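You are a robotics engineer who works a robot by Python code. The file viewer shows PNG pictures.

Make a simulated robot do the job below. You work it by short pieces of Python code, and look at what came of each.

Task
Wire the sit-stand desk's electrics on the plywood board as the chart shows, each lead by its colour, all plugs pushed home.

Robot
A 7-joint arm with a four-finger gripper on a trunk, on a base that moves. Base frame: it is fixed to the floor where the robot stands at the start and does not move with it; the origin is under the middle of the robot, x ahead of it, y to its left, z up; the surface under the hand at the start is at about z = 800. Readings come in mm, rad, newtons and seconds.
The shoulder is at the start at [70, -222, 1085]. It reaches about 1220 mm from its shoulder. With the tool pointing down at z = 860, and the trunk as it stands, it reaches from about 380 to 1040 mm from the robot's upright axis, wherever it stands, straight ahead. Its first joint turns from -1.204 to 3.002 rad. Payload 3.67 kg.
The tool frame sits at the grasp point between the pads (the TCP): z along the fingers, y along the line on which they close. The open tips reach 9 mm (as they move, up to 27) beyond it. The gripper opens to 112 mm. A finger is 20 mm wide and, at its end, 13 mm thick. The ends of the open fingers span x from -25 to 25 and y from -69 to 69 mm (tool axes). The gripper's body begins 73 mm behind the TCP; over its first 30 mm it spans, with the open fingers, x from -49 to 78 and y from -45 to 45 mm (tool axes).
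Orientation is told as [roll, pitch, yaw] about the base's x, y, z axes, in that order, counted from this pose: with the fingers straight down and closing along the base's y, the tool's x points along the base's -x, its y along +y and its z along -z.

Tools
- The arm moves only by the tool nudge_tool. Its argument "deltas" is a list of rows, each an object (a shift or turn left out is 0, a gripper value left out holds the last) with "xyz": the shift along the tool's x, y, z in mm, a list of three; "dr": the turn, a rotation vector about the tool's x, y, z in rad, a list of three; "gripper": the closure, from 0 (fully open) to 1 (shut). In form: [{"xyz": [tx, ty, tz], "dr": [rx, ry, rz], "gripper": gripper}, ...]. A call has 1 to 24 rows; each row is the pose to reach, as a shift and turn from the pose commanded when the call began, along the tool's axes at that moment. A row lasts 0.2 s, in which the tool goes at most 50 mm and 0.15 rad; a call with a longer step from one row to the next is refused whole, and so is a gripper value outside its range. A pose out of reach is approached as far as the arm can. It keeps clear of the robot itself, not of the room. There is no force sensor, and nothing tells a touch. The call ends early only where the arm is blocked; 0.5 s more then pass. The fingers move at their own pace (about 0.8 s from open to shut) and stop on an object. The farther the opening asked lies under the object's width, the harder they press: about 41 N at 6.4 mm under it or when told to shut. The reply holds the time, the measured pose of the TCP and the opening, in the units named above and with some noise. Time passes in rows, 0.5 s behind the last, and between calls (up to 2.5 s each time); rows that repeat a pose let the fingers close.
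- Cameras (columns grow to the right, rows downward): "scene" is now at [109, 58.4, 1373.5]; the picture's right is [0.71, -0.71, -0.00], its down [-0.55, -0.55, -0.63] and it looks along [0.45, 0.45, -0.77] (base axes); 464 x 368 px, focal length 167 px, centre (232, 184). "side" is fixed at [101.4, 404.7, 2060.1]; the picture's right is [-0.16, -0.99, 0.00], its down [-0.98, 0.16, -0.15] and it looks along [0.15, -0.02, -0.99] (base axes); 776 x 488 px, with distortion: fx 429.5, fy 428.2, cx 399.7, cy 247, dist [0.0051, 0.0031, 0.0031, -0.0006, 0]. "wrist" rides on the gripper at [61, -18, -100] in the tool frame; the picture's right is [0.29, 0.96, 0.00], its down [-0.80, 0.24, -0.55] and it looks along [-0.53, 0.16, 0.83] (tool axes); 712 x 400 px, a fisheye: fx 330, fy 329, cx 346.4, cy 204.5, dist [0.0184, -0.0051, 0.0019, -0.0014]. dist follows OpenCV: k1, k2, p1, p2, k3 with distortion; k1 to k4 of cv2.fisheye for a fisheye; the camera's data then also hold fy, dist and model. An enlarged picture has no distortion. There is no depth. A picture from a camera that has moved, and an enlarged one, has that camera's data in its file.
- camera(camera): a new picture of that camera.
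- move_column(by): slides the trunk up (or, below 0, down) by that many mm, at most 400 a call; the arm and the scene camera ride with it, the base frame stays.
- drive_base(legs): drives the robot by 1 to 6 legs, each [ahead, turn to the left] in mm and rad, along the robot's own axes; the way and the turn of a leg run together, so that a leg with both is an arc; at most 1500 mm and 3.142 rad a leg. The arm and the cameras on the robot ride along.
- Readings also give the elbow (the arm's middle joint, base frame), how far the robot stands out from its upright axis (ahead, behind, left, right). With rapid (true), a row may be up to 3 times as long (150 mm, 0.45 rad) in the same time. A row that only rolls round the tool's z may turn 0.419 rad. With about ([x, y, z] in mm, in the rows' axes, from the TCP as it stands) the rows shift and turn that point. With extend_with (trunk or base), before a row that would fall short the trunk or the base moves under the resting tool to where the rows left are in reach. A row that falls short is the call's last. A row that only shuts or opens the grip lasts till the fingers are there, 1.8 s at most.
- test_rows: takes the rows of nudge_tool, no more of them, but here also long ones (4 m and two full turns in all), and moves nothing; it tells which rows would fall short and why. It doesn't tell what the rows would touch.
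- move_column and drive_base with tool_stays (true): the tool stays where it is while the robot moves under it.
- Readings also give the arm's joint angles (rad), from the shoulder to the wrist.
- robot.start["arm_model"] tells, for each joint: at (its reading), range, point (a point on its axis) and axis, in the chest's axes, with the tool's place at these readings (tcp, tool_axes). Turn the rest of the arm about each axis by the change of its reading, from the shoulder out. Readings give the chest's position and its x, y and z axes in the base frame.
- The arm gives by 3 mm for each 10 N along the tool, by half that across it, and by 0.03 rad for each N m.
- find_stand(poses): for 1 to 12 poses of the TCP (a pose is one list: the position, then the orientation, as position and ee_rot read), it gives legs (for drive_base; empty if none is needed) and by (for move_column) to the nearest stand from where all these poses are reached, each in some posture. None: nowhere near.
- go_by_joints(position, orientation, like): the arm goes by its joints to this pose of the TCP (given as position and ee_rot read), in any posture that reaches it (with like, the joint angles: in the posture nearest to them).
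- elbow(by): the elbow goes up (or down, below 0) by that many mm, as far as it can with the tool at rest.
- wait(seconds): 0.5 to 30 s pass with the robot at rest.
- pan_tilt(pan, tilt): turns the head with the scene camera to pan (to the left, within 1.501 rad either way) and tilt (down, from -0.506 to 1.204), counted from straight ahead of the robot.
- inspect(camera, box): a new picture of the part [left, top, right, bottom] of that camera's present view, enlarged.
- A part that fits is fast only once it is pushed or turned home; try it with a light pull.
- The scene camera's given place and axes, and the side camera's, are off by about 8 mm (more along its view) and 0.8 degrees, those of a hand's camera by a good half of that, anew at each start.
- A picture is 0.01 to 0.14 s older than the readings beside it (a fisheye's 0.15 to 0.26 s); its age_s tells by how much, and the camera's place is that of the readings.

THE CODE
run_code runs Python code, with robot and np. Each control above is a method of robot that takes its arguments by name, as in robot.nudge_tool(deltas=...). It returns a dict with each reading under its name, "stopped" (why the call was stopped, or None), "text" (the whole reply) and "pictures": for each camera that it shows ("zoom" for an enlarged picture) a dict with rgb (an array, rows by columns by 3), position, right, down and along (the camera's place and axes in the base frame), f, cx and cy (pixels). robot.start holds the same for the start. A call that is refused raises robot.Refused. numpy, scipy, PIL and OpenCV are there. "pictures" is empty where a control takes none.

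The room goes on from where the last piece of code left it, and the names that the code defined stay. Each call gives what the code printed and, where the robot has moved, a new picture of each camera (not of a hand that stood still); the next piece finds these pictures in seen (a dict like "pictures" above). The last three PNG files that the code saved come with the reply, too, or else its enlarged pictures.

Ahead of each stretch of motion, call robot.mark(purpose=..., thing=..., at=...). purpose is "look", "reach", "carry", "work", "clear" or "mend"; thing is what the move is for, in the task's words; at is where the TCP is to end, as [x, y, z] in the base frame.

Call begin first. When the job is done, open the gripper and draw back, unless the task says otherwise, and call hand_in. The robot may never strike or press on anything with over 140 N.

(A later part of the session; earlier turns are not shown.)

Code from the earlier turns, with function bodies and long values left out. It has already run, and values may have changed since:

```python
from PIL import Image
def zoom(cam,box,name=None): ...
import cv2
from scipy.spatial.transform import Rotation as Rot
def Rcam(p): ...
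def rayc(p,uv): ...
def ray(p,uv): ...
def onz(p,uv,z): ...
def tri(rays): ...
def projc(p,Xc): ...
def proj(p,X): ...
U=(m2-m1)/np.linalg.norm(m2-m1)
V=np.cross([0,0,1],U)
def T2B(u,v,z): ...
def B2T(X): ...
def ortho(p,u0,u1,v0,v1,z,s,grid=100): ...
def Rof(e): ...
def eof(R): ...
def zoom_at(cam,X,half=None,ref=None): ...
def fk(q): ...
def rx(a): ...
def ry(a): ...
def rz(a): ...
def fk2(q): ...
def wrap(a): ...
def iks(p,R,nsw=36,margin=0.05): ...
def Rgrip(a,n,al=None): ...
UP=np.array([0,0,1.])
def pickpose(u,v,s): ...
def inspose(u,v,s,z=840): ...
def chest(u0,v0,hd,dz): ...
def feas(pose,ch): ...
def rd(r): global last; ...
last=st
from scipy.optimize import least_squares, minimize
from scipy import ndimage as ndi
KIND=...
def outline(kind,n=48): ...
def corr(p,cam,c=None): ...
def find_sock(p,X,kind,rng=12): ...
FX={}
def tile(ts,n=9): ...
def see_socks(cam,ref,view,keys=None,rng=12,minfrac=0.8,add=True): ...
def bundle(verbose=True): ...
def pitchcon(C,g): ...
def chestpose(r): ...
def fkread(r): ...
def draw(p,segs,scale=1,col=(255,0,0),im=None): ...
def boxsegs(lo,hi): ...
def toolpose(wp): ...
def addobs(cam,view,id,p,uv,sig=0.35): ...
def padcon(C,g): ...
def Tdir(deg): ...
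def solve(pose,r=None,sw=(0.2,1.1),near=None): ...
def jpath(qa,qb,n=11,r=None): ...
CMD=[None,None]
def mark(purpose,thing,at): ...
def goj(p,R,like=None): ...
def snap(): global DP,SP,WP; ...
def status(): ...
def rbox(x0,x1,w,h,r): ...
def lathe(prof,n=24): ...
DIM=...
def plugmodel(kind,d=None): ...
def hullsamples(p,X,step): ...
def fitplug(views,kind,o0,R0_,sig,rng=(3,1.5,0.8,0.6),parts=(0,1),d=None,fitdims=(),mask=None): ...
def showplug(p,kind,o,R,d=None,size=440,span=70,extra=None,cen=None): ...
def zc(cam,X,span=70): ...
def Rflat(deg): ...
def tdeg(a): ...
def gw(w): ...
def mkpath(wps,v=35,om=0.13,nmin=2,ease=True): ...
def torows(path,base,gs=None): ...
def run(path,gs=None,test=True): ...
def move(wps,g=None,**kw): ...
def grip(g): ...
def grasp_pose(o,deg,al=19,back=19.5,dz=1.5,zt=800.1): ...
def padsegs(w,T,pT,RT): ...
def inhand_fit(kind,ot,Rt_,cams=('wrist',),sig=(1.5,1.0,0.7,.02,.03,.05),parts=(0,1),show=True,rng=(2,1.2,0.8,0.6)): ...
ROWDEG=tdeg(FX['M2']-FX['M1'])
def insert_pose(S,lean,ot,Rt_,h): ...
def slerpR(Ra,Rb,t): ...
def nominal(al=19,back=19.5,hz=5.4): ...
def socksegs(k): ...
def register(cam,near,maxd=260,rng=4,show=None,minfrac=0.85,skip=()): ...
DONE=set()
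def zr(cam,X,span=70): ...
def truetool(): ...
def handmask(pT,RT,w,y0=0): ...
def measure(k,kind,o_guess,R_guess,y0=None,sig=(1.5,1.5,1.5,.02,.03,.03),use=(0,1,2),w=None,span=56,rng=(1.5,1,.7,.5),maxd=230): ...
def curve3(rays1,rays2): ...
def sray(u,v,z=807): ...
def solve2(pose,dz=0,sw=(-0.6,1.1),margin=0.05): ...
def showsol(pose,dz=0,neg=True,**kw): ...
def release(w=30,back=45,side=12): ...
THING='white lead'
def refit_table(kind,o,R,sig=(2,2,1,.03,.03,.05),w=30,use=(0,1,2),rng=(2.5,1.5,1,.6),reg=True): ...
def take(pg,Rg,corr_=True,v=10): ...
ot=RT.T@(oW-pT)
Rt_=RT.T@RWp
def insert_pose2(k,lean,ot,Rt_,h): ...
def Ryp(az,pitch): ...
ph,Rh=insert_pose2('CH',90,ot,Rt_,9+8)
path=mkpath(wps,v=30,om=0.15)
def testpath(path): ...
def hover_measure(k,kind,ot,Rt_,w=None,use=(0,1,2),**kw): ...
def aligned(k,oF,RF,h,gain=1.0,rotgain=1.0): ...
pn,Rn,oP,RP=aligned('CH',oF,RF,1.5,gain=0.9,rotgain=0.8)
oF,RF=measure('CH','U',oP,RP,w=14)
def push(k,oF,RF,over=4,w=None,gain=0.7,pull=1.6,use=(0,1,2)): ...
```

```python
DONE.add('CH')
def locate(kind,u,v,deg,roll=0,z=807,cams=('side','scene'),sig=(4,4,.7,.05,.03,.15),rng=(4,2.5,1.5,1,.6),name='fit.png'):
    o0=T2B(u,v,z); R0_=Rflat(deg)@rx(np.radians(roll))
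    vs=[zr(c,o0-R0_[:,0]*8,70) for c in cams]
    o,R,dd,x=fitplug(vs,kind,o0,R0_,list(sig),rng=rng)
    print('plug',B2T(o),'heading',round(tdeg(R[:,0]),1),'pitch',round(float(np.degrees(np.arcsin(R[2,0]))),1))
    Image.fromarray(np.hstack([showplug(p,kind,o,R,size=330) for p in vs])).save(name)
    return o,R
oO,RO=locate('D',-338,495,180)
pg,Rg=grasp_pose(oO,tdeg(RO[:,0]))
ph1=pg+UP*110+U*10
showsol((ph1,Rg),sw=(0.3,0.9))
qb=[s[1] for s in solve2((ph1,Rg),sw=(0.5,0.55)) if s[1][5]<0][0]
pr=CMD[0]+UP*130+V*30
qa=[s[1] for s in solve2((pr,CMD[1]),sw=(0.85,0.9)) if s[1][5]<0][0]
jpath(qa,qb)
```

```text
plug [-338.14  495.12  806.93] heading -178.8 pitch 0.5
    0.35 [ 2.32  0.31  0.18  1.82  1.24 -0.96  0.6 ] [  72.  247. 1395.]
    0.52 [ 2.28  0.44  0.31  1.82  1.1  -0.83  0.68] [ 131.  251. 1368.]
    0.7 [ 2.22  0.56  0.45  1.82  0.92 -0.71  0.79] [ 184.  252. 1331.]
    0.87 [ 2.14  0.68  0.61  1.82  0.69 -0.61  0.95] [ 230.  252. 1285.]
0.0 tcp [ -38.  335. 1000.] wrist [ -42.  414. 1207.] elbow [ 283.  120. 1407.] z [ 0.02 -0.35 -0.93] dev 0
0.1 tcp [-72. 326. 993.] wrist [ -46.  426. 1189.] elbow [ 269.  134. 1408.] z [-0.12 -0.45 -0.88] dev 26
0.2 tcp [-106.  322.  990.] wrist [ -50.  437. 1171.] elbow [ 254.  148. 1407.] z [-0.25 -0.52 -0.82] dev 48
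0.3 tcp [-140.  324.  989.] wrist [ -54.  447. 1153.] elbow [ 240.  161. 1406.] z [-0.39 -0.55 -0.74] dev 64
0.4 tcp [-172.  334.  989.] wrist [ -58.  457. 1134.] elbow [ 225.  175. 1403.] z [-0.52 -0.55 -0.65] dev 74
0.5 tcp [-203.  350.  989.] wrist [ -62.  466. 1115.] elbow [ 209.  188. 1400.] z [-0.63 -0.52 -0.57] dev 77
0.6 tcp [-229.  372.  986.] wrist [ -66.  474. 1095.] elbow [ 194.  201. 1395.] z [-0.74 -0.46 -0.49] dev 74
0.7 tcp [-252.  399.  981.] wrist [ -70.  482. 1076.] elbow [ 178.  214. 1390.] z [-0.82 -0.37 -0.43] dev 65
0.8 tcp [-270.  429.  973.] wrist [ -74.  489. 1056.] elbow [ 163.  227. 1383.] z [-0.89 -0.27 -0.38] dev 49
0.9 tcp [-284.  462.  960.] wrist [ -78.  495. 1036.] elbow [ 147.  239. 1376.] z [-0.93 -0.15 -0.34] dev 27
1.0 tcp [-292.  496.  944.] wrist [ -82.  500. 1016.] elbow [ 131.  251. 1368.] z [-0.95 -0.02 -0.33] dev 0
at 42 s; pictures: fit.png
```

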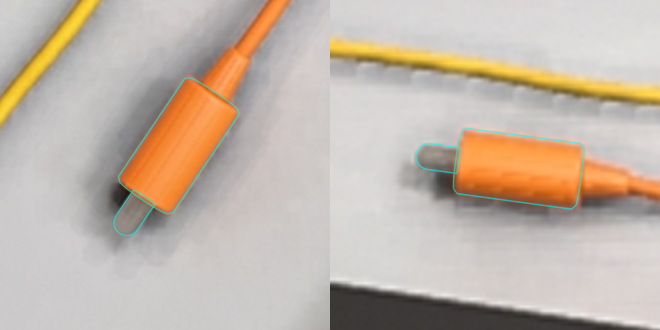

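```python
def letgo(w,up=130,side=35):
    h=np.cross(CMD[1][:,1],-UP); h/=np.linalg.norm(h); p0=CMD[0]-UP*1.5; R=CMD[1]
    pe=p0+UP*up+h*side; mark('clear',THING,pe)
    c=list(CMD); CMD[0]=p0
    path=mkpath([(p0+UP*min(30,up*.5)+h*min(16,side*.6),R),(pe,R)],v=40); CMD[0]=c[0]
    return run([(p0,R)]+path,[gw(w)])
def descend(pg,Rg,h=26,backoff=6,v=25):
    a=Rg[:,2].copy(); a[2]=0; a/=np.linalg.norm(a)
    return move([(pg+UP*h-a*backoff,Rg)],v=v)
letgo(27,up=165,side=35)
THING='orange lead'
mark('reach',THING,pg)
goj(pg+UP*135+U*10,Rg,qb)
descend(pg,Rg); status()
oO,RO=refit_table('D',oO,RO,w=27,sig=(2,2,.7,.01,.03,.05))
```

```text
t 51.2 tcp [-296.18  496.32  859.86] cam-cmd [-0.45  0.3  -0.01] rot(mrad) [2.01 3.52 0.1 ] read-cmd [ 1.44  0.32 -1.07] fk-cmd [ 0.2   0.1  -1.45] w 26.9
  q [2.121, 0.466, 0.361, 1.784, 1.101, -0.798, 0.564] elbow [ 131.  288. 1304.] chest z 1084.8
 reg wrist ['M3', 'DC', 'BUMP', 'KEYS', 'LAMP', 'SE', 'KI'] shift [-0.62  0.07  0.15] rms mm 0.05
 reg scene ['M1', 'M3', 'DC', 'BUMP', 'KEYS', 'LAMP', 'M2', 'LL', 'RL', 'PW', 'SE', 'KI', 'KA', 'TI', 'LI'] shift [ 0.1  -0.11 -0.01] rms mm 0.04
 reg side ['M1', 'M3', 'DC', 'BUMP', 'KEYS', 'LAMP', 'M2', 'LL', 'RL', 'PW', 'SE', 'KI', 'KA', 'TI', 'LI'] shift [-0.02 -0.01 -0.07] rms mm 0.06
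plug [-338.03  495.14  806.99] heading -178.6 pitch 0.8 moved [-0.12 -0.01  0.05] [ 0.03 -0.25  0.16] true-cmd [-1.12  0.34  0.19]
at 51 s; pictures: scene, wrist, side, fit.png
```

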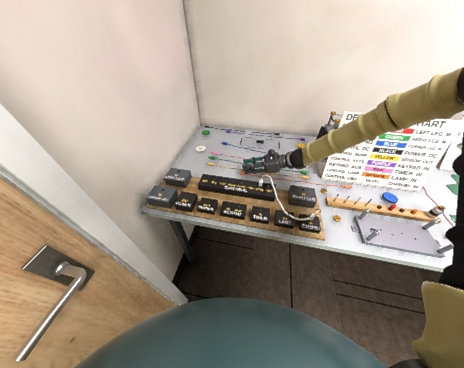

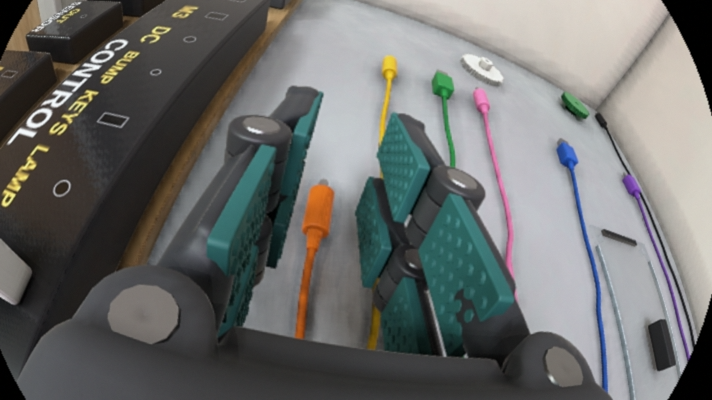

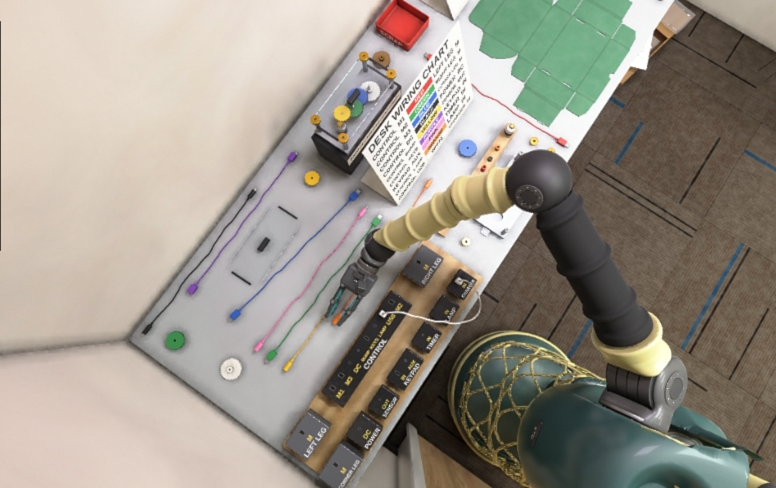

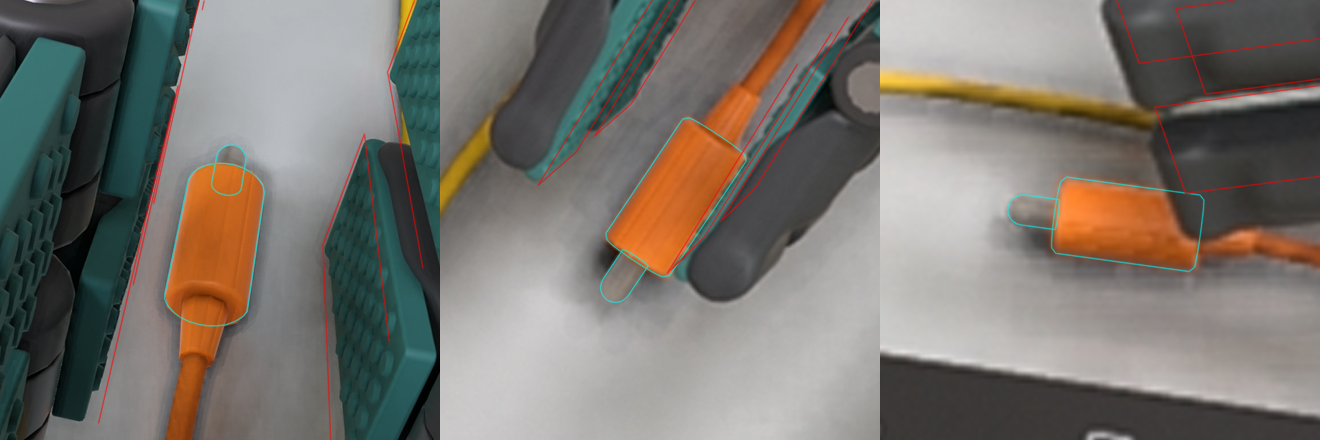

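```python
def take2(kind,o,R,al=18,back=18.5,dz=1.4,w=None,deg=None,use=(0,1,2)):
    deg=tdeg(R[:,0]) if deg is None else deg
    pg,Rg=grasp_pose(o,deg,al=al,back=back,dz=dz); take(pg,Rg)
    o,R=refit_table(kind,o,R,w=w or DIM[kind]['w'],sig=(1,1,.5,.01,.02,.03),rng=(1.5,1,.6),use=use)
    pT,RT=truetool(); ot=RT.T@(o-pT); Rt_=RT.T@R; print('in tool',ot,'axis',Rt_[:,0]); ot[1]*=0.5
    return ot,Rt_
ot,Rt_=take2('D',oO,RO)
assert 12<last['gripper_width']<16
ph,Rh=insert_pose2('LAMP',180,ot,Rt_,9+7)
p0,R0c=CMD[0].copy(),CMD[1].copy()
wps=[(p0+UP*45,R0c),(T2B(-325,470,935),Ryp(180,55)),(ph+UP*35+V*20-U*12,Ryp(180,100)),(ph,Rh)]
path=mkpath(wps,v=28,om=0.12); print(len(path),testpath(path))
mark('carry',THING,ph-UP*16)
run(path)
oF,RF=hover_measure('LAMP','D',ot,Rt_)
```

```text
t 53.2 tcp [-301.56  496.21  833.68] cam-cmd [-0.29  0.44  0.35] rot(mrad) [-1.78  4.3  -2.05] read-cmd [1.62 1.27 0.27] fk-cmd [0.23 2.08 1.01] w 14.0
  q [2.065, 0.464, 0.379, 1.759, 1.119, -0.808, 0.525] elbow [ 129.  300. 1280.] chest z 1084.9
 reg wrist ['BUMP', 'KEYS', 'LAMP'] shift [-0.27  0.65  0.02] rms mm 0.04
 reg scene ['M1', 'M3', 'DC', 'BUMP', 'KEYS', 'LAMP', 'M2', 'LL', 'RL', 'PW', 'SE', 'KI', 'KA', 'TI', 'LI'] shift [ 0.16 -0.05 -0.11] rms mm 0.04
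 reg side ['M1', 'M3', 'DC', 'BUMP', 'KEYS', 'LAMP', 'M2', 'LL', 'RL', 'PW', 'SE', 'KI', 'KA', 'TI', 'LI'] shift [-0.01 -0.01 -0.08] rms mm 0.06
plug [-337.76  495.84  806.98] heading -178.1 pitch 0.8 moved [-0.28 -0.7   0.01] [-0.01 -0.06  0.5 ] true-cmd [-0.59  1.09  0.4 ]
in tool [-14.55  -0.18  42.35] axis [ 0.32 -0.01  0.95]
18 every row is in reach
t 59.7 tcp [-301.87  393.18  899.6 ] cam-cmd [-0.57  0.28 -0.07] rot(mrad) [3.17 0.37 0.42] read-cmd [ 0.04 -0.15  0.63] fk-cmd [0.17 0.91 0.75] w 14.0
  q [2.51, -0.195, 0.361, 1.852, -0.452, -0.86, 2.492] elbow [-183.  141. 1475.] chest z 1085.0
 reg wrist ['KA', 'TI', 'LI'] shift [-0.27  0.93 -0.36] rms mm 0.02
 reg wrist ['KA', 'TI', 'LI'] shift [-0.27  0.93 -0.36] rms mm 0.02
 reg scene ['M1', 'M3', 'DC', 'BUMP', 'LAMP', 'M2', 'RL', 'SE', 'KI', 'KA', 'TI', 'LI'] shift [-0.   -0.04 -0.12] rms mm 0.03
 reg side ['M2', 'RL', 'TI', 'LI'] shift [-0.01 -0.   -0.01] rms mm 0.06
face [-0.93  1.41 15.74] tip [-0.96  1.63  6.74] lean deg(u,v) [-0.19  1.42] yaw 179.1 in tool [-14.61  -0.12  42.14] true-cmd [-0.88  1.29 -0.46]
at 60 s; pictures: scene, wrist, side, fit.png
```

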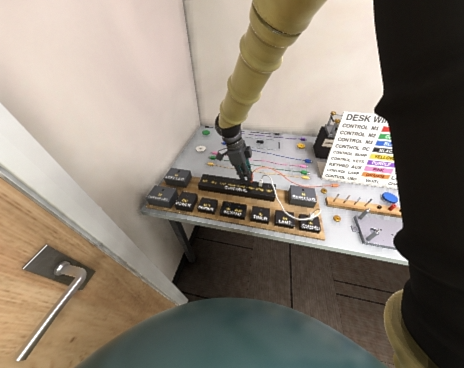

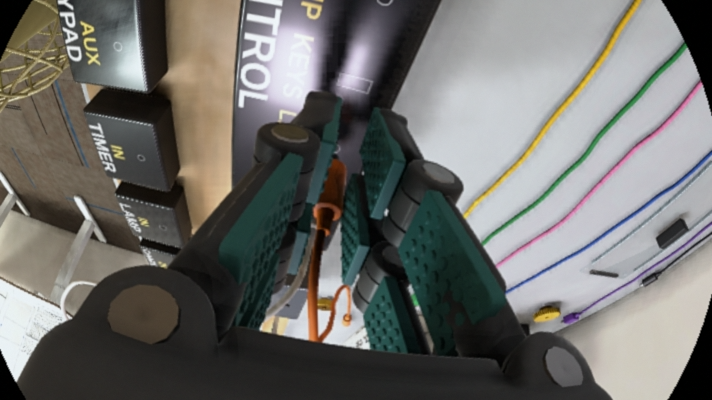

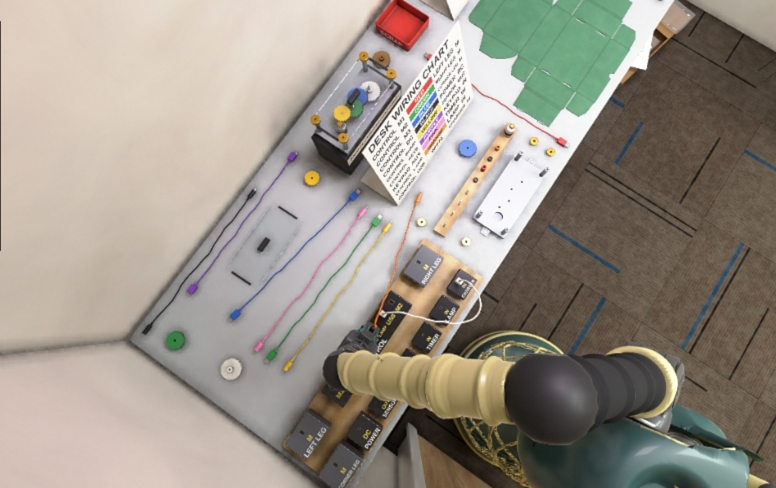

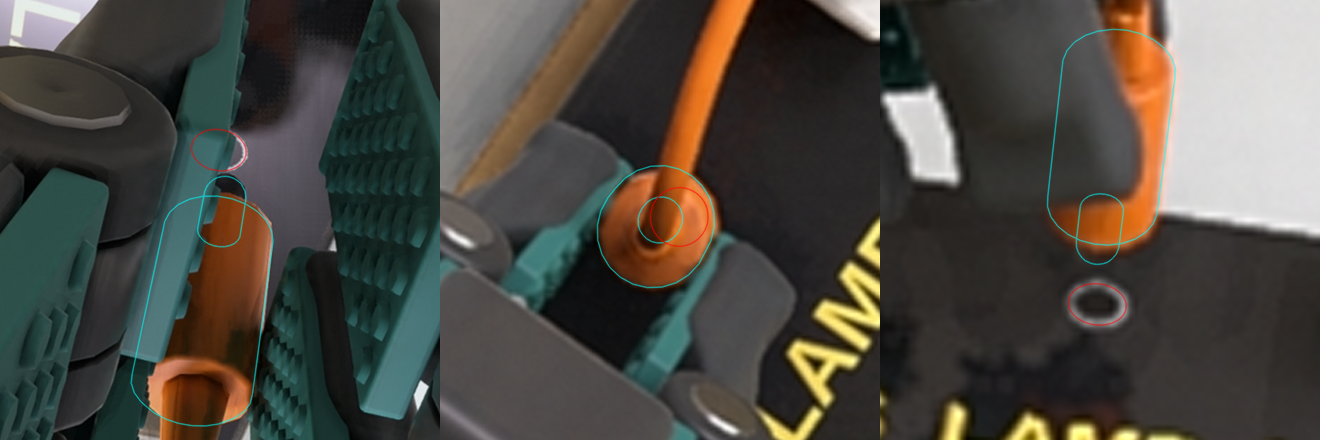

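```python
_fit0=fitplug
def fitplug(views,kind,o0,R0_,sig,**kw): return _fit0(views,kind,o0,R0_,list(np.array(sig,float)*np.array([2.5,2.5,2.5,1.5,1.5,1.5])),**kw)
oF,RF=measure('LAMP','D',oF,RF)
def seat(k,oF,RF,w=None,check=False,use=(0,1,2),**kw):
    kind=KIND[k]
    pn,Rn,oP,RP=aligned(k,oF,RF,1.8,gain=0.9,rotgain=0.8)
    mark('carry',THING,pn); move([(pn,Rn)],v=3); status()
    oF,RF=measure(k,kind,oP,RP,w=w,use=use)
    e=np.linalg.norm((oF+RF[:,0]*DIM[kind]['tl']-FX[k])[:2])
    if check or e>(0.8 if kind in 'MU' else 1.3): print('NOT PUSHED, error',e); return oF,RF
    return push(k,oF,RF,w=w,use=use,**kw)
oS,RS=seat('LAMP',oF,RF)
```

```text
reg wrist ['KA', 'TI', 'LI'] shift [-0.27  0.93 -0.36] rms mm 0.02
 reg scene ['M1', 'M3', 'DC', 'BUMP', 'LAMP', 'M2', 'RL', 'SE', 'KI', 'KA', 'TI', 'LI'] shift [-0.02 -0.04 -0.12] rms mm 0.03
 reg side ['M2', 'RL', 'TI', 'LI'] shift [-0.01 -0.   -0.  ] rms mm 0.05
face [-0.99  1.43 15.43] tip [-1.06  1.74  6.44] lean deg(u,v) [-0.42  1.95] yaw 179.0 in tool [-14.45  -0.1   42.4 ] true-cmd [-0.88  1.29 -0.46]
t 60.7 tcp [-301.53  391.8   895.29] cam-cmd [-0.92 -0.76  0.37] rot(mrad) [3.08 2.   0.03] read-cmd [-0.23  0.32 -0.22] fk-cmd [-0.67  0.57 -0.61] w 14.0
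  q [2.492, -0.19, 0.363, 1.84, -0.445, -0.881, 2.477] elbow [-179.  147. 1472.] chest z 1085.0
 reg wrist ['KA', 'TI', 'LI'] shift [ 0.04  1.75 -0.58] rms mm 0.03
 reg scene ['M1', 'M3', 'DC', 'BUMP', 'LAMP', 'M2', 'RL', 'SE', 'KI', 'KA', 'TI', 'LI'] shift [ 0.04  0.02 -0.15] rms mm 0.03
 reg side ['M2', 'RL', 'SE', 'TI', 'LI'] shift [-0.01 -0.   -0.01] rms mm 0.05
face [-0.07  0.19 11.11] tip [-0.01  0.17  2.11] lean deg(u,v) [ 0.35 -0.1 ] yaw 179.1 in tool [-14.64   0.07  42.34] true-cmd [-0.95  1.16 -0.27]
t 62.0 tcp [-301.41  391.53  883.06] cam-cmd [-0.81 -0.9   3.24] rot(mrad) [ 5.88 -4.88  1.7 ] read-cmd [-0.26 -0.4   4.19] fk-cmd [-0.68  0.35  3.  ] w 14.0
  q [2.478, -0.208, 0.353, 1.84, -0.447, -0.864, 2.484] elbow [-191.  151. 1466.] chest z 1085.1
 reg wrist ['BUMP', 'KA', 'TI', 'LI'] shift [-0.37  2.04  1.1 ] rms mm 0.04
hand went down 10.4 of 11.1
 reg wrist ['BUMP', 'KA', 'TI', 'LI'] shift [-0.37  2.04  1.1 ] rms mm 0.04
 reg scene ['M1', 'M3', 'DC', 'BUMP', 'M2', 'RL', 'SE', 'KI', 'KA', 'TI', 'LI'] shift [ 0.02  0.02 -0.16] rms mm 0.03
 reg side ['M2', 'RL', 'SE', 'TI', 'LI'] shift [-0.01 -0.    0.  ] rms mm 0.05
face [-0.07  0.13  0.56] tip [ 0.04  0.13 -8.44] lean deg(u,v) [0.71 0.01] yaw 179.1 in tool [-14.39  -0.04  42.64] true-cmd [-1.12  1.22  4.43]
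t 62.7 tcp [-300.7   392.61  883.19] cam-cmd [-0.09  0.18 -2.22] rot(mrad) [7.37 0.54 3.34] read-cmd [ 0.1  -0.48 -1.21] fk-cmd [-0.33  0.44 -1.03] w 14.0
  q [2.478, -0.194, 0.361, 1.845, -0.461, -0.862, 2.492] elbow [-183.  152. 1466.] chest z 1086.1
after pull:
 reg wrist ['BUMP', 'KA', 'TI', 'LI'] shift [-0.72  0.82  0.2 ] rms mm 0.03
 reg scene ['M1', 'M3', 'DC', 'BUMP', 'M2', 'RL', 'SE', 'KI', 'KA', 'TI', 'LI'] shift [-0.06 -0.15 -0.04] rms mm 0.04
 reg side ['M1', 'M2', 'RL', 'SE', 'TI', 'LI'] shift [-0.01 -0.   -0.04] rms mm 0.06
face [0.2  0.13 2.41] tip [ 0.24  0.18 -6.59] lean deg(u,v) [0.25 0.28] yaw 179.1 in tool [-15.6    0.    39.94] true-cmd [-0.88  1.07 -2.08]
at 63 s; pictures: scene, wrist, side, fit.png
```

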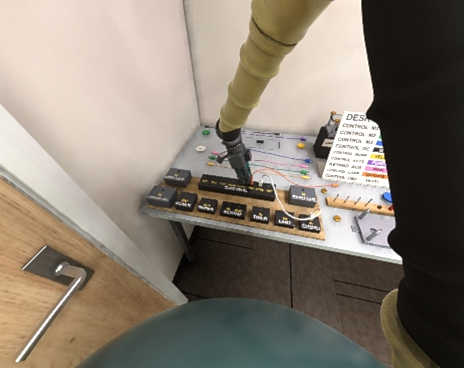

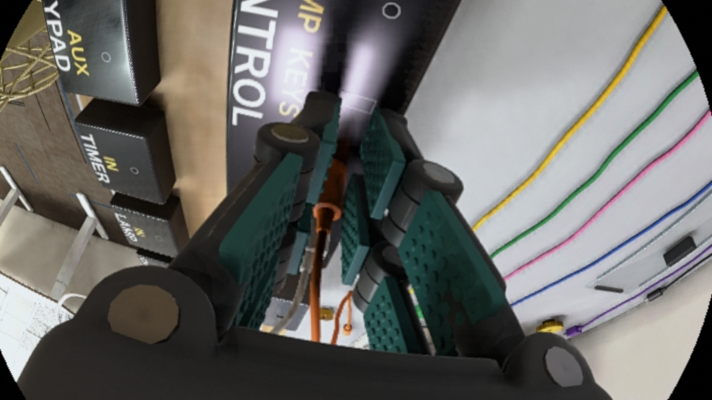

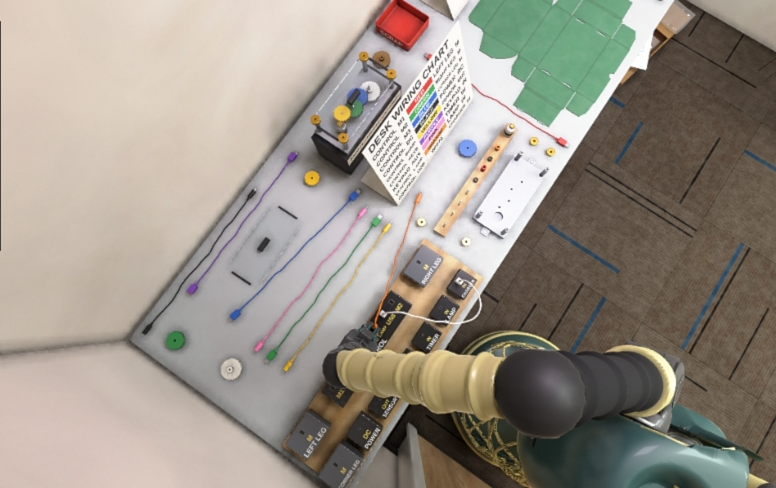

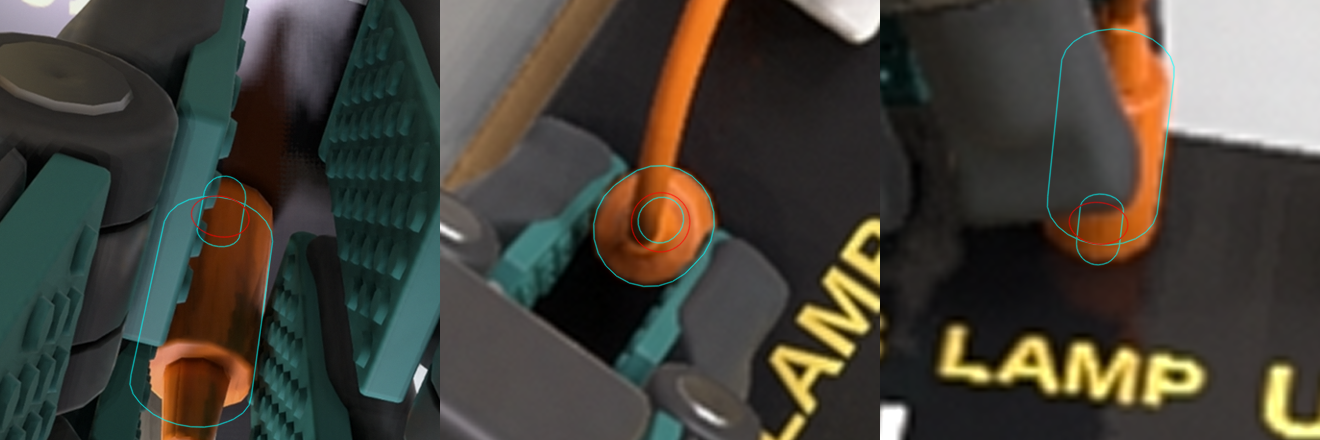

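```python
def feat(rgb):
    L=np.log(ndi.gaussian_filter(rgb.astype(float),(0.7,0.7,0))+14)
    m=L.mean(2); return np.stack([m*55,(L[...,0]-L[...,1])*45,((L[...,0]+L[...,1])/2-L[...,2])*45],-1)
def fitplug(views,kind,o0,R0_,sig,rng=(3,1.5,0.8,0.6),parts=(0,1),d=None,fitdims=(),mask=None,floor=None):
    d0=dict(d or DIM[kind]); d0.setdefault('L',26); x=np.zeros(6+len(fitdims)); sig=np.r_[sig,[3]*len(fitdims)]*np.r_[[2,2,2,1.5,1.5,1.5],[1]*len(fitdims)]
    labs=[feat(p['rgb']) for p in views]
    def model(x):
        dd=dict(d0)
        for k,v in zip(fitdims,x[6:]): dd[k]=d0[k]+v
        R=R0_@Rot.from_rotvec(x[3:6]).as_matrix(); o=o0+R0_@x[:3]
        return [m@R.T+o for m in plugmodel(kind,dd)],o,R,dd
    global FITQ
    for rg in rng:
        Ms,o,R,dd=model(x); data=[]
        for vi,(p,lab) in enumerate(zip(views,labs)):
            sc=p['f']/((o-p['position'])@Rcam(p)[:,2]); hulls=[hullsamples(p,M,max(0.8*sc,1.2)) for M in Ms]
            for pi in parts:
                S=hulls[pi][0]; M=Ms[pi]; i=S[:,0].astype(int); j=S[:,1].astype(int); t=S[:,2:3]; N=S[:,3:5]
                X3=M[i]*(1-t)+M[j]*t; q=proj(p,X3); ok=np.ones(len(q),bool)
                if pi==1: ok&=np.array([cv2.pointPolygonTest(hulls[0][1].astype(np.float32),(float(a),float(b)),True)<-1.0*sc for a,b in q])
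                else:
                    # leave out where the cable leaves the body
                    a,b=proj(p,np.array([o-R[:,0]*26,o-R[:,0]*38])); e=b-a; tt=np.clip((q-a)@e/(e@e),0,1); ok&=np.linalg.norm(q-a-tt[:,None]*e,axis=1)>4*sc
                if mask is not None: ok&=mask(p,X3,q)
                if floor is not None: ok&=X3[:,2]>floor-0.8
                ts=np.linspace(-rg*sc-1,rg*sc+1,41); Q=q[:,None]+ts[None,:,None]*N[:,None]
                pr=np.stack([ndi.map_coordinates(lab[...,c],[Q[...,1],Q[...,0]],order=1,mode='nearest') for c in range(3)],-1)
                g=np.linalg.norm(np.gradient(pr,ts,axis=1),axis=2); gw_=g*np.exp(-0.5*(ts/(1.3*ts[-1]))**2)
                k=gw_.argmax(1); gm=g[np.arange(len(k)),k]; n0=ok.sum(); ok&=(k>0)&(k<40)&(gm>2.0)
                kk=np.clip(k,1,39); ar=np.arange(len(k)); den=g[ar,kk-1]-2*g[ar,kk]+g[ar,kk+1]
                off=ts[kk]+np.clip(0.5*(g[ar,kk-1]-g[ar,kk+1])/np.where(abs(den)>1e-6,den,1),-.5,.5)*(ts[1]-ts[0])
                wt=np.sqrt(S[:,5]*np.minimum(gm/6,1))/np.hypot(0.55,0.22*sc)
                if ok.any(): data.append((vi,pi,i[ok],j[ok],t[ok],N[ok],(q+off[:,None]*N)[ok],wt[ok],n0))
        def res(x):
            Ms=model(x)[0]
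            return np.concatenate([((proj(views[vi],Ms[pi][i]*(1-t)+Ms[pi][j]*t)-tg)*N).sum(1)*wt for vi,pi,i,j,t,N,tg,wt,n0 in data]+[np.repeat(x/sig,9)])
        x=least_squares(res,x,loss='cauchy',f_scale=1.0 if rg<1.2 else 2.5).x
    Ms,o,R,dd=model(x); return o,R,dd,x
def measure(k,kind,o_guess,R_guess,y0=None,sig=(1.5,1.5,1.5,.02,.03,.03),use=(0,1,2),w=None,span=56,rng=(1.5,1,.7,.5),maxd=230,reg=True):
    if reg:
        for c in('wrist','scene','side'): register(c,FX[k],maxd=maxd,minfrac=0.8)
    pT,RT=truetool()
    vs=[zr(c,o_guess,70) for c in('wrist','side','scene')]
    if y0 is None: y0=(RT.T@(o_guess-pT))[1]
    o3,R3,dd,x=fitplug([vs[i] for i in use],kind,o_guess,R_guess,list(sig),mask=handmask(pT,RT,w or DIM[kind]['w'],y0),rng=rng,floor=FX[k][2])
    tl_=DIM[kind]['tl']; a=B2T(R3[:,0])
    print('face',B2T(o3-FX[k]),'tip',B2T(o3+tl_*R3[:,0]-FX[k]),'lean deg(u,v)',np.degrees(a[:2]),'yaw',round(tdeg(R3[:,2])%360,1),'in tool',RT.T@(o3-pT),'true-cmd',B2T(pT-CMD[0]))
    Image.fromarray(np.hstack([showplug(p,kind,o3,R3,span=span,cen=o3-UP*2,extra=socksegs(k),size=380) for p in vs])).save('fit.png')
    return o3,R3
import io,contextlib
_reg=register
def register(*a,**k):
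    with contextlib.redirect_stdout(io.StringIO()): return _reg(*a,**k)
for z in(1.5,0,-1): oS,RS=measure('LAMP','D',FX['LAMP']+UP*z,RS,sig=(1.5,.7,.7,.02,.02,.02),rng=(2,1.5,1,.6),reg=False)
```

```text
face [ 0.09  0.05 -0.68] tip [ 0.24  0.02 -9.68] lean deg(u,v) [ 0.91 -0.18] yaw 179.1 in tool [-14.5   -0.05  42.83] true-cmd [-0.88  1.07 -2.08]
face [ 0.13  0.05 -0.66] tip [ 0.34 -0.01 -9.66] lean deg(u,v) [ 1.34 -0.35] yaw 179.1 in tool [-14.55  -0.06  42.83] true-cmd [-0.88  1.07 -2.08]
face [ 0.18  0.05 -0.79] tip [ 0.41 -0.03 -9.79] lean deg(u,v) [ 1.47 -0.51] yaw 179.2 in tool [-14.54  -0.05  42.96] true-cmd [-0.88  1.07 -2.08]
at 63 s; pictures: fit.png
```

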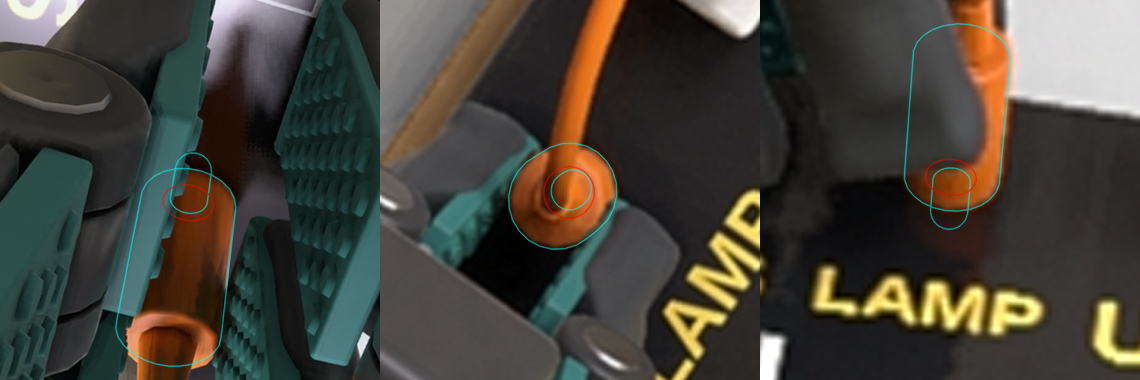

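```python
def plugmodel(kind,d=None):
    d=d or DIM[kind]; L=d.get('L',26)
    if kind in 'MU': return rbox(-L,0,d['w'],d['h'],1.5),rbox(-1,d['tl'],d['tw'],d['th'],0.6)
    r=d['w']/2; rt=d['tw']/2
    return lathe([(-L,r-.4),(-L+.4,r),(-.4,r),(0,r-.4)]),lathe([(0,rt)]+[(d['tl']-rt+rt*np.sin(a),rt*np.cos(a)) for a in np.linspace(0,1.45,6)])
DONE.add('LAMP')
def mapview(u0,u1,v0,v1,z=807,s=2.5,name='map.png',grid=20):
    pc=corr(DP,'side'); q=proj(pc,np.array([T2B(u,v,z) for u in(u0,u1) for v in(v0,v1)])); lo=np.maximum(q.min(0),0); hi=np.minimum(q.max(0),[776,488])
    p=corr(zoom('side',[float(lo[0]),float(lo[1]),float(hi[0]),float(hi[1])]),'side')
    im=ortho(p,u0,u1,v0,v1,z,s,grid=grid); Image.fromarray(im).save(name)
mapview(-180,180,400,580,s=3)
oO,RO=locate('D',113,499,12,rng=(6,4,2.5,1.5,1,.6))
```

```text
plug [119.22 506.59 806.6 ] heading 11.9 pitch 0.4
at 63 s; pictures: map.png, fit.png
```

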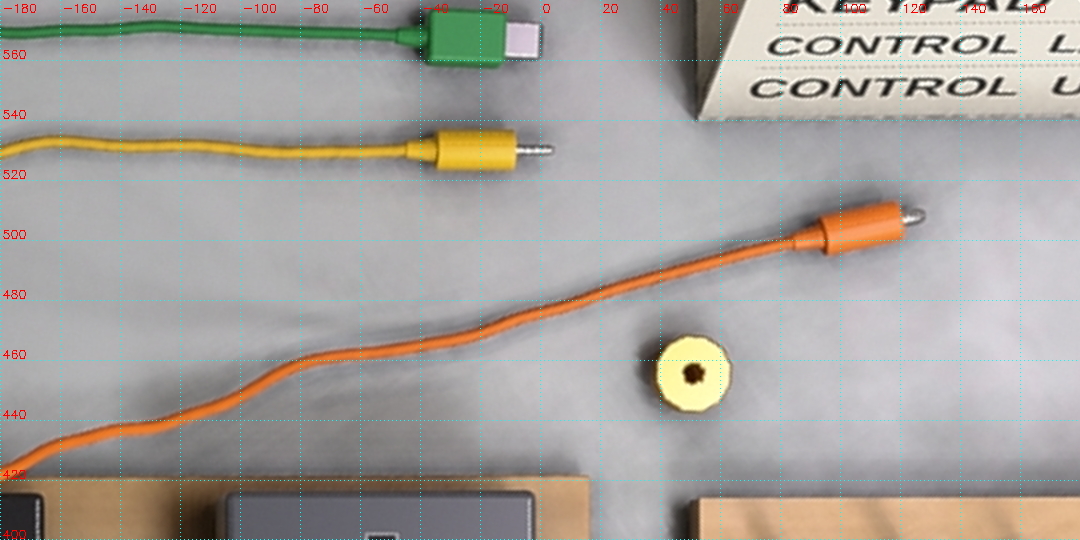

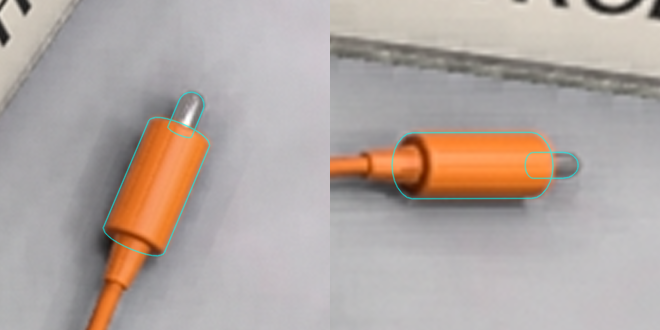

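```python
def Rcur_az():
    return tdeg(np.cross(CMD[1][:,1],-UP))
def transit(w,pg,Rg,az1,zc_=1030,hover=26,thing=None,via=None,dry=False):
    "let go, rise, swing (to heading az1, unwrapped from the present one) and come down above the grasp"
    global THING
    h=np.cross(CMD[1][:,1],-UP); h/=np.linalg.norm(h); R=CMD[1].copy(); p0=CMD[0]-UP*1.5
    az0=AZ[0]; pit0=np.degrees(np.arctan2(-R[2,2],R[:,2]@h)); a=Tdir(az1); pit1=np.degrees(np.arcsin(-Rg[2,2]))
    pe=pg+UP*hover-a*6; pa=p0+h*30; pa[2]=max(zc_-25,p0[2]+60); pb=pe-a*8; pb[2]=max(pe[2]+60,min(zc_-60,pe[2]+110))
    wps=[(p0+UP*30+h*16,R)]
    for t in(0,.25,.5,.75,1):
        p=pa*(1-t)+pb*t
        if via is not None: p=p+4*t*(1-t)*via
        if 0<t<1: p[2]=zc_+(0 if t<.6 else -12)
        s=0.06+0.9*t
        wps.append((p,Ryp(az0+(az1-az0)*s,pit0+(pit1-pit0)*(0.02+0.93*t**1.3))))
    wps.append((pe,Rg))
    c=CMD[0]; CMD[0]=p0; path=mkpath(wps,v=42,om=0.148); CMD[0]=c
    t=testpath(path); print(len(path),t)
    if dry or not t.startswith('every'): 
        for p_,R_ in path[::3]: print(B2T(p_).round(),'wrist',B2T(p_-R_[:,2]*221).round())
        return False
    mark('clear',THING,pa); run([(p0,R)]+path[:4],[gw(w)],test=False)
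    if thing: THING=thing
    mark('reach',THING,pg); run(path[4:]); AZ[0]=az1; return True
AZ=[-180.]
pg,Rg=grasp_pose(oO,11.9,al=25,back=14,dz=1.4)
if transit(27,pg,Rg,11.9):
    status(); oO,RO=refit_table('D',oO,RO,w=27,sig=(2,2,.7,.01,.03,.05))
```

```text
31 would fall short: row 14, 15, 16 (row 14: the arm would meet the robot's body; short by 11.0 mm and 1.972 rad; another posture of the arm reaches the last pose; with extend_with the robot looks for a place from which the rows are in reach)
[-311.  392.  901.] wrist [-383.  396. 1110.]
[-330.  393. 1007.] wrist [-392.  379. 1219.]
[-281.  405. 1026.] wrist [-313.  387. 1244.]
[-216.  422. 1030.] wrist [-223.  416. 1251.]
[-163.  436. 1030.] wrist [-166.  465. 1249.]
[-111.  449. 1030.] wrist [-131.  513. 1240.]
[ -60.  462. 1024.] wrist [-127.  545. 1218.]
[  -8.  476. 1015.] wrist [-128.  550. 1185.]
[ 52. 491. 996.] wrist [-119.  522. 1132.]
[ 83. 499. 941.] wrist [-111.  474. 1043.]
[ 86. 500. 861.] wrist [-110.  458.  955.]
at 63 s; pictures: scene, wrist, side
```

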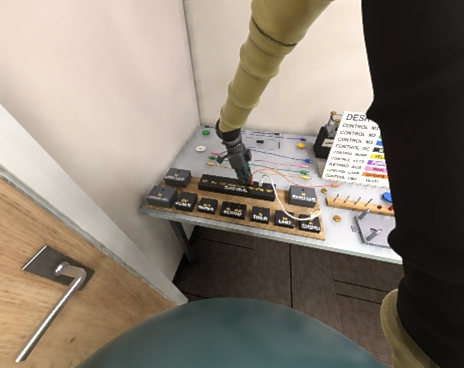

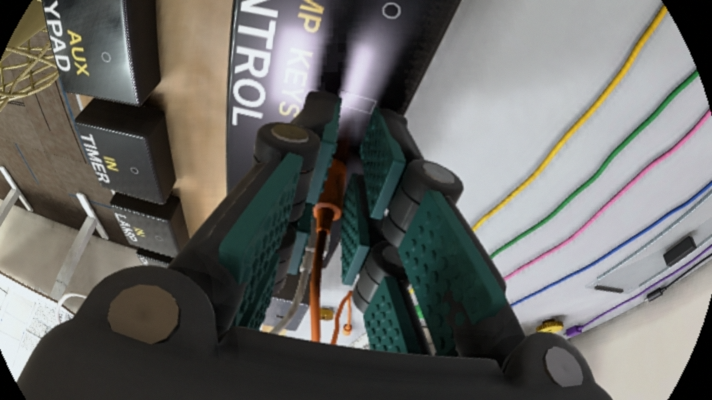

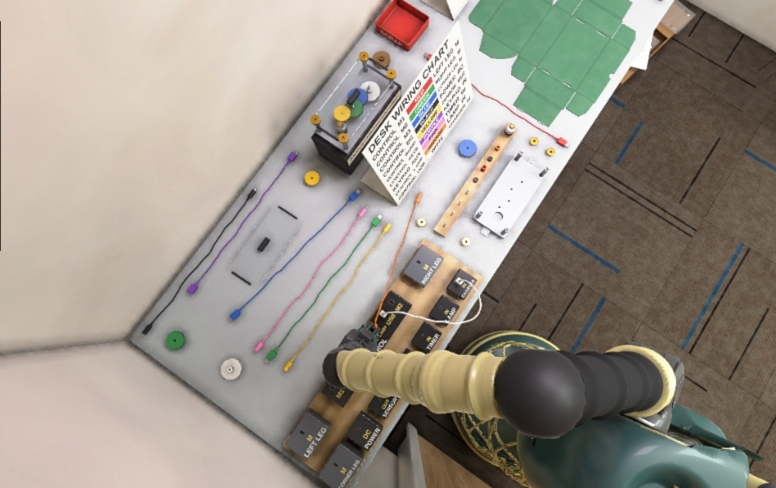

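```python
def pickq(pose,sw=0.4,neg=True,near=None):
    S=[s for s in solve2(pose,sw=(-0.7,1.3),margin=0.12) if (s[1][5]<0)==neg]
    if not S: return None
    return min(S,key=lambda s:abs(s[0]-sw)+(0 if near is None else 0.3*max(0,abs(s[1][6]-near)-2)))[1]
def jcheck(qa,qb,n=21,verbose=False):
    c,Rc=chestpose(last); out=[]
    for t in np.linspace(0,1,n):
        p,R,e,w_=fk2(qa+(qb-qa)*t); p=c+Rc@p; R=Rc@R
        pts=np.array([[25,30,27],[-25,30,27],[25,-30,27],[-25,-30,27],[78,-18,-85],[-49,0,-100],[35,45,-75],[35,-45,-75],[-35,45,-75],[-35,-45,-75]])@R.T+p
        T=np.array([B2T(x) for x in pts]); out.append(np.r_[t,B2T(p),T[:,2].min(),T[:,0].min(),T[:,0].max(),T[:,1].max(),B2T(c+Rc@w_),B2T(c+Rc@e)])
    out=np.array(out)
    print('t tcp(3) zmin umin umax vmax wrist(3) elbow(3)')
    for r in out[::(2 if verbose else 4)]: print(r[0].round(1),r[1:].round().astype(int))
ph1=pg+UP*110-Tdir(11.9)*25
qb=pickq((ph1,Rg),0.35); qa=pickq((CMD[0]+UP*140-U*30,CMD[1]),0.0); print(qa,qb)
jcheck(qa,qb)
```

```text
[ 2.66 -0.21  0.38  1.75 -0.29 -1.09  2.34] [ 2.38  0.27  0.23  1.93 -1.57 -1.47 -0.49]
t tcp(3) zmin umin umax vmax wrist(3) elbow(3)
0.0 [-331  392 1025  991 -432 -298  439 -402  396 1235 -180   77 1518]
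0.2 [-240  419 1013  971 -326 -194  477 -347  422 1207 -136  114 1511]
0.4 [-153  443  999  956 -241 -109  490 -291  441 1172  -91  149 1497]
0.6 [ -72  464  983  938 -165  -26  510 -236  454 1132  -45  180 1478]
0.8 [   3  482  966  919 -106   44  530 -181  458 1087    2  206 1454]
1.0 [  68  496  945  911  -41  108  532 -129  454 1039   49  228 1425]
at 63 s; pictures: none, as the robot has not moved
```

```python
letgo(27,up=145,side=30)
mark('reach',THING,pg)
goj(ph1,Rg,qb)
descend(pg,Rg,backoff=7); status()
oO,RO=refit_table('D',oO,RO,w=27,sig=(2,2,.7,.01,.03,.05))
```

```text
t 71.0 tcp [ 85.45 500.58 860.19] cam-cmd [-0.07  1.09 -1.17] rot(mrad) [ 0.36 -3.61 -1.38] read-cmd [-2.15  1.2  -1.56] fk-cmd [ 0.36  0.59 -0.03] w 27.1
  q [2.25, 0.204, 0.145, 1.895, -1.59, -1.356, -0.394] elbow [  12.  266. 1377.] chest z 1085.6
plug [118.96 506.41 807.37] heading 11.9 pitch -0.4 moved [-0.29 -0.64  0.45] [-0.06  0.52  0.5 ] true-cmd [-0.07  1.09 -1.17]
at 71 s; pictures: scene, wrist, side, fit.png
```

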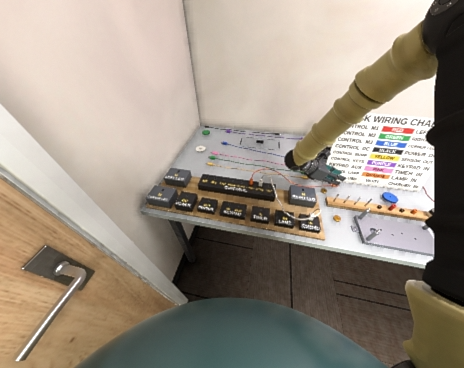

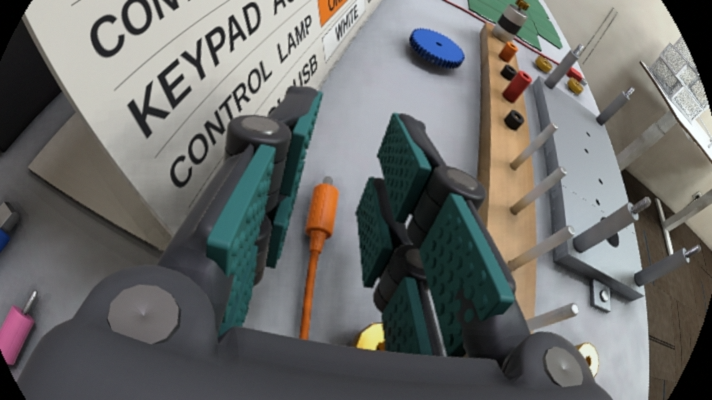

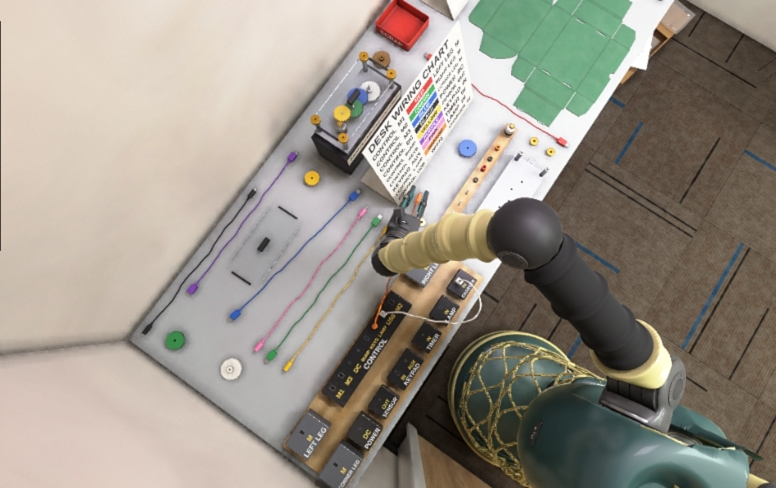

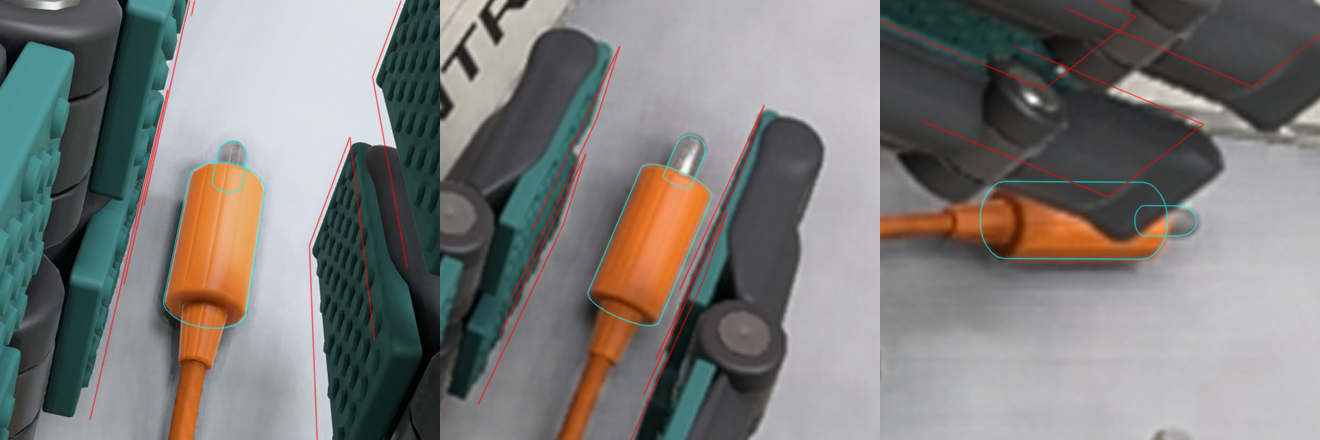

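```python
ot,Rt_=take2('D',oO,RO,al=25,back=14,dz=1.3)
assert 12<last['gripper_width']<16
ph,Rh=insert_pose2('LI',90,ot,Rt_,9+7)
p0,R0c=CMD[0].copy(),CMD[1].copy()
wps=[(p0+UP*45-V*3,R0c),(T2B(30,455,945),Ryp(20,55)),(T2B(-70,375,965),Ryp(50,90)),(ph+UP*45+V*12+U*10,Ryp(85,111)),(ph,Rh)]
path=mkpath(wps,v=30,om=0.14); t=testpath(path); print(len(path),t)
mark('carry',THING,ph-UP*16)
run(path)
oF,RF=hover_measure('LI','D',ot,Rt_)
```

```text
t 72.6 tcp [ 92.35 500.54 836.23] cam-cmd [0.21 0.55 0.15] rot(mrad) [-0.76 -1.22 -2.87] read-cmd [ 0.6  -0.44  0.02] fk-cmd [-1.02 -0.77  0.69] w 14.1
  q [2.208, 0.209, 0.138, 1.885, -1.611, -1.344, -0.365] elbow [  15.  278. 1358.] chest z 1086.8
plug [119.1  506.17 807.15] heading 11.6 pitch 0.1 moved [ 0.09 -0.02 -0.34] [-0.   -0.11 -0.54] true-cmd [0.21 0.55 0.15]
in tool [-14.84  -0.11  37.05] axis [0.42 0.   0.91]
20 every row is in reach
t 77.1 tcp [-129.45  299.31  880.76] cam-cmd [-0.81 -0.   -0.68] rot(mrad) [-1.51 -3.48 -3.3 ] read-cmd [-0.5  -0.06 -0.74] fk-cmd [ 0.35 -0.31 -0.29] w 14.1
  q [2.231, 0.745, 0.737, 2.084, -0.855, -1.246, -2.087] elbow [ 261.  217. 1308.] chest z 1083.9
face [-0.64  0.36 14.08] tip [-0.64  0.42  5.08] lean deg(u,v) [-0.03  0.38] yaw 135.3 in tool [-14.28  -0.08  38.06] true-cmd [-0.66  0.31 -0.8 ]
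at 77 s; pictures: scene, wrist, side, fit.png
```

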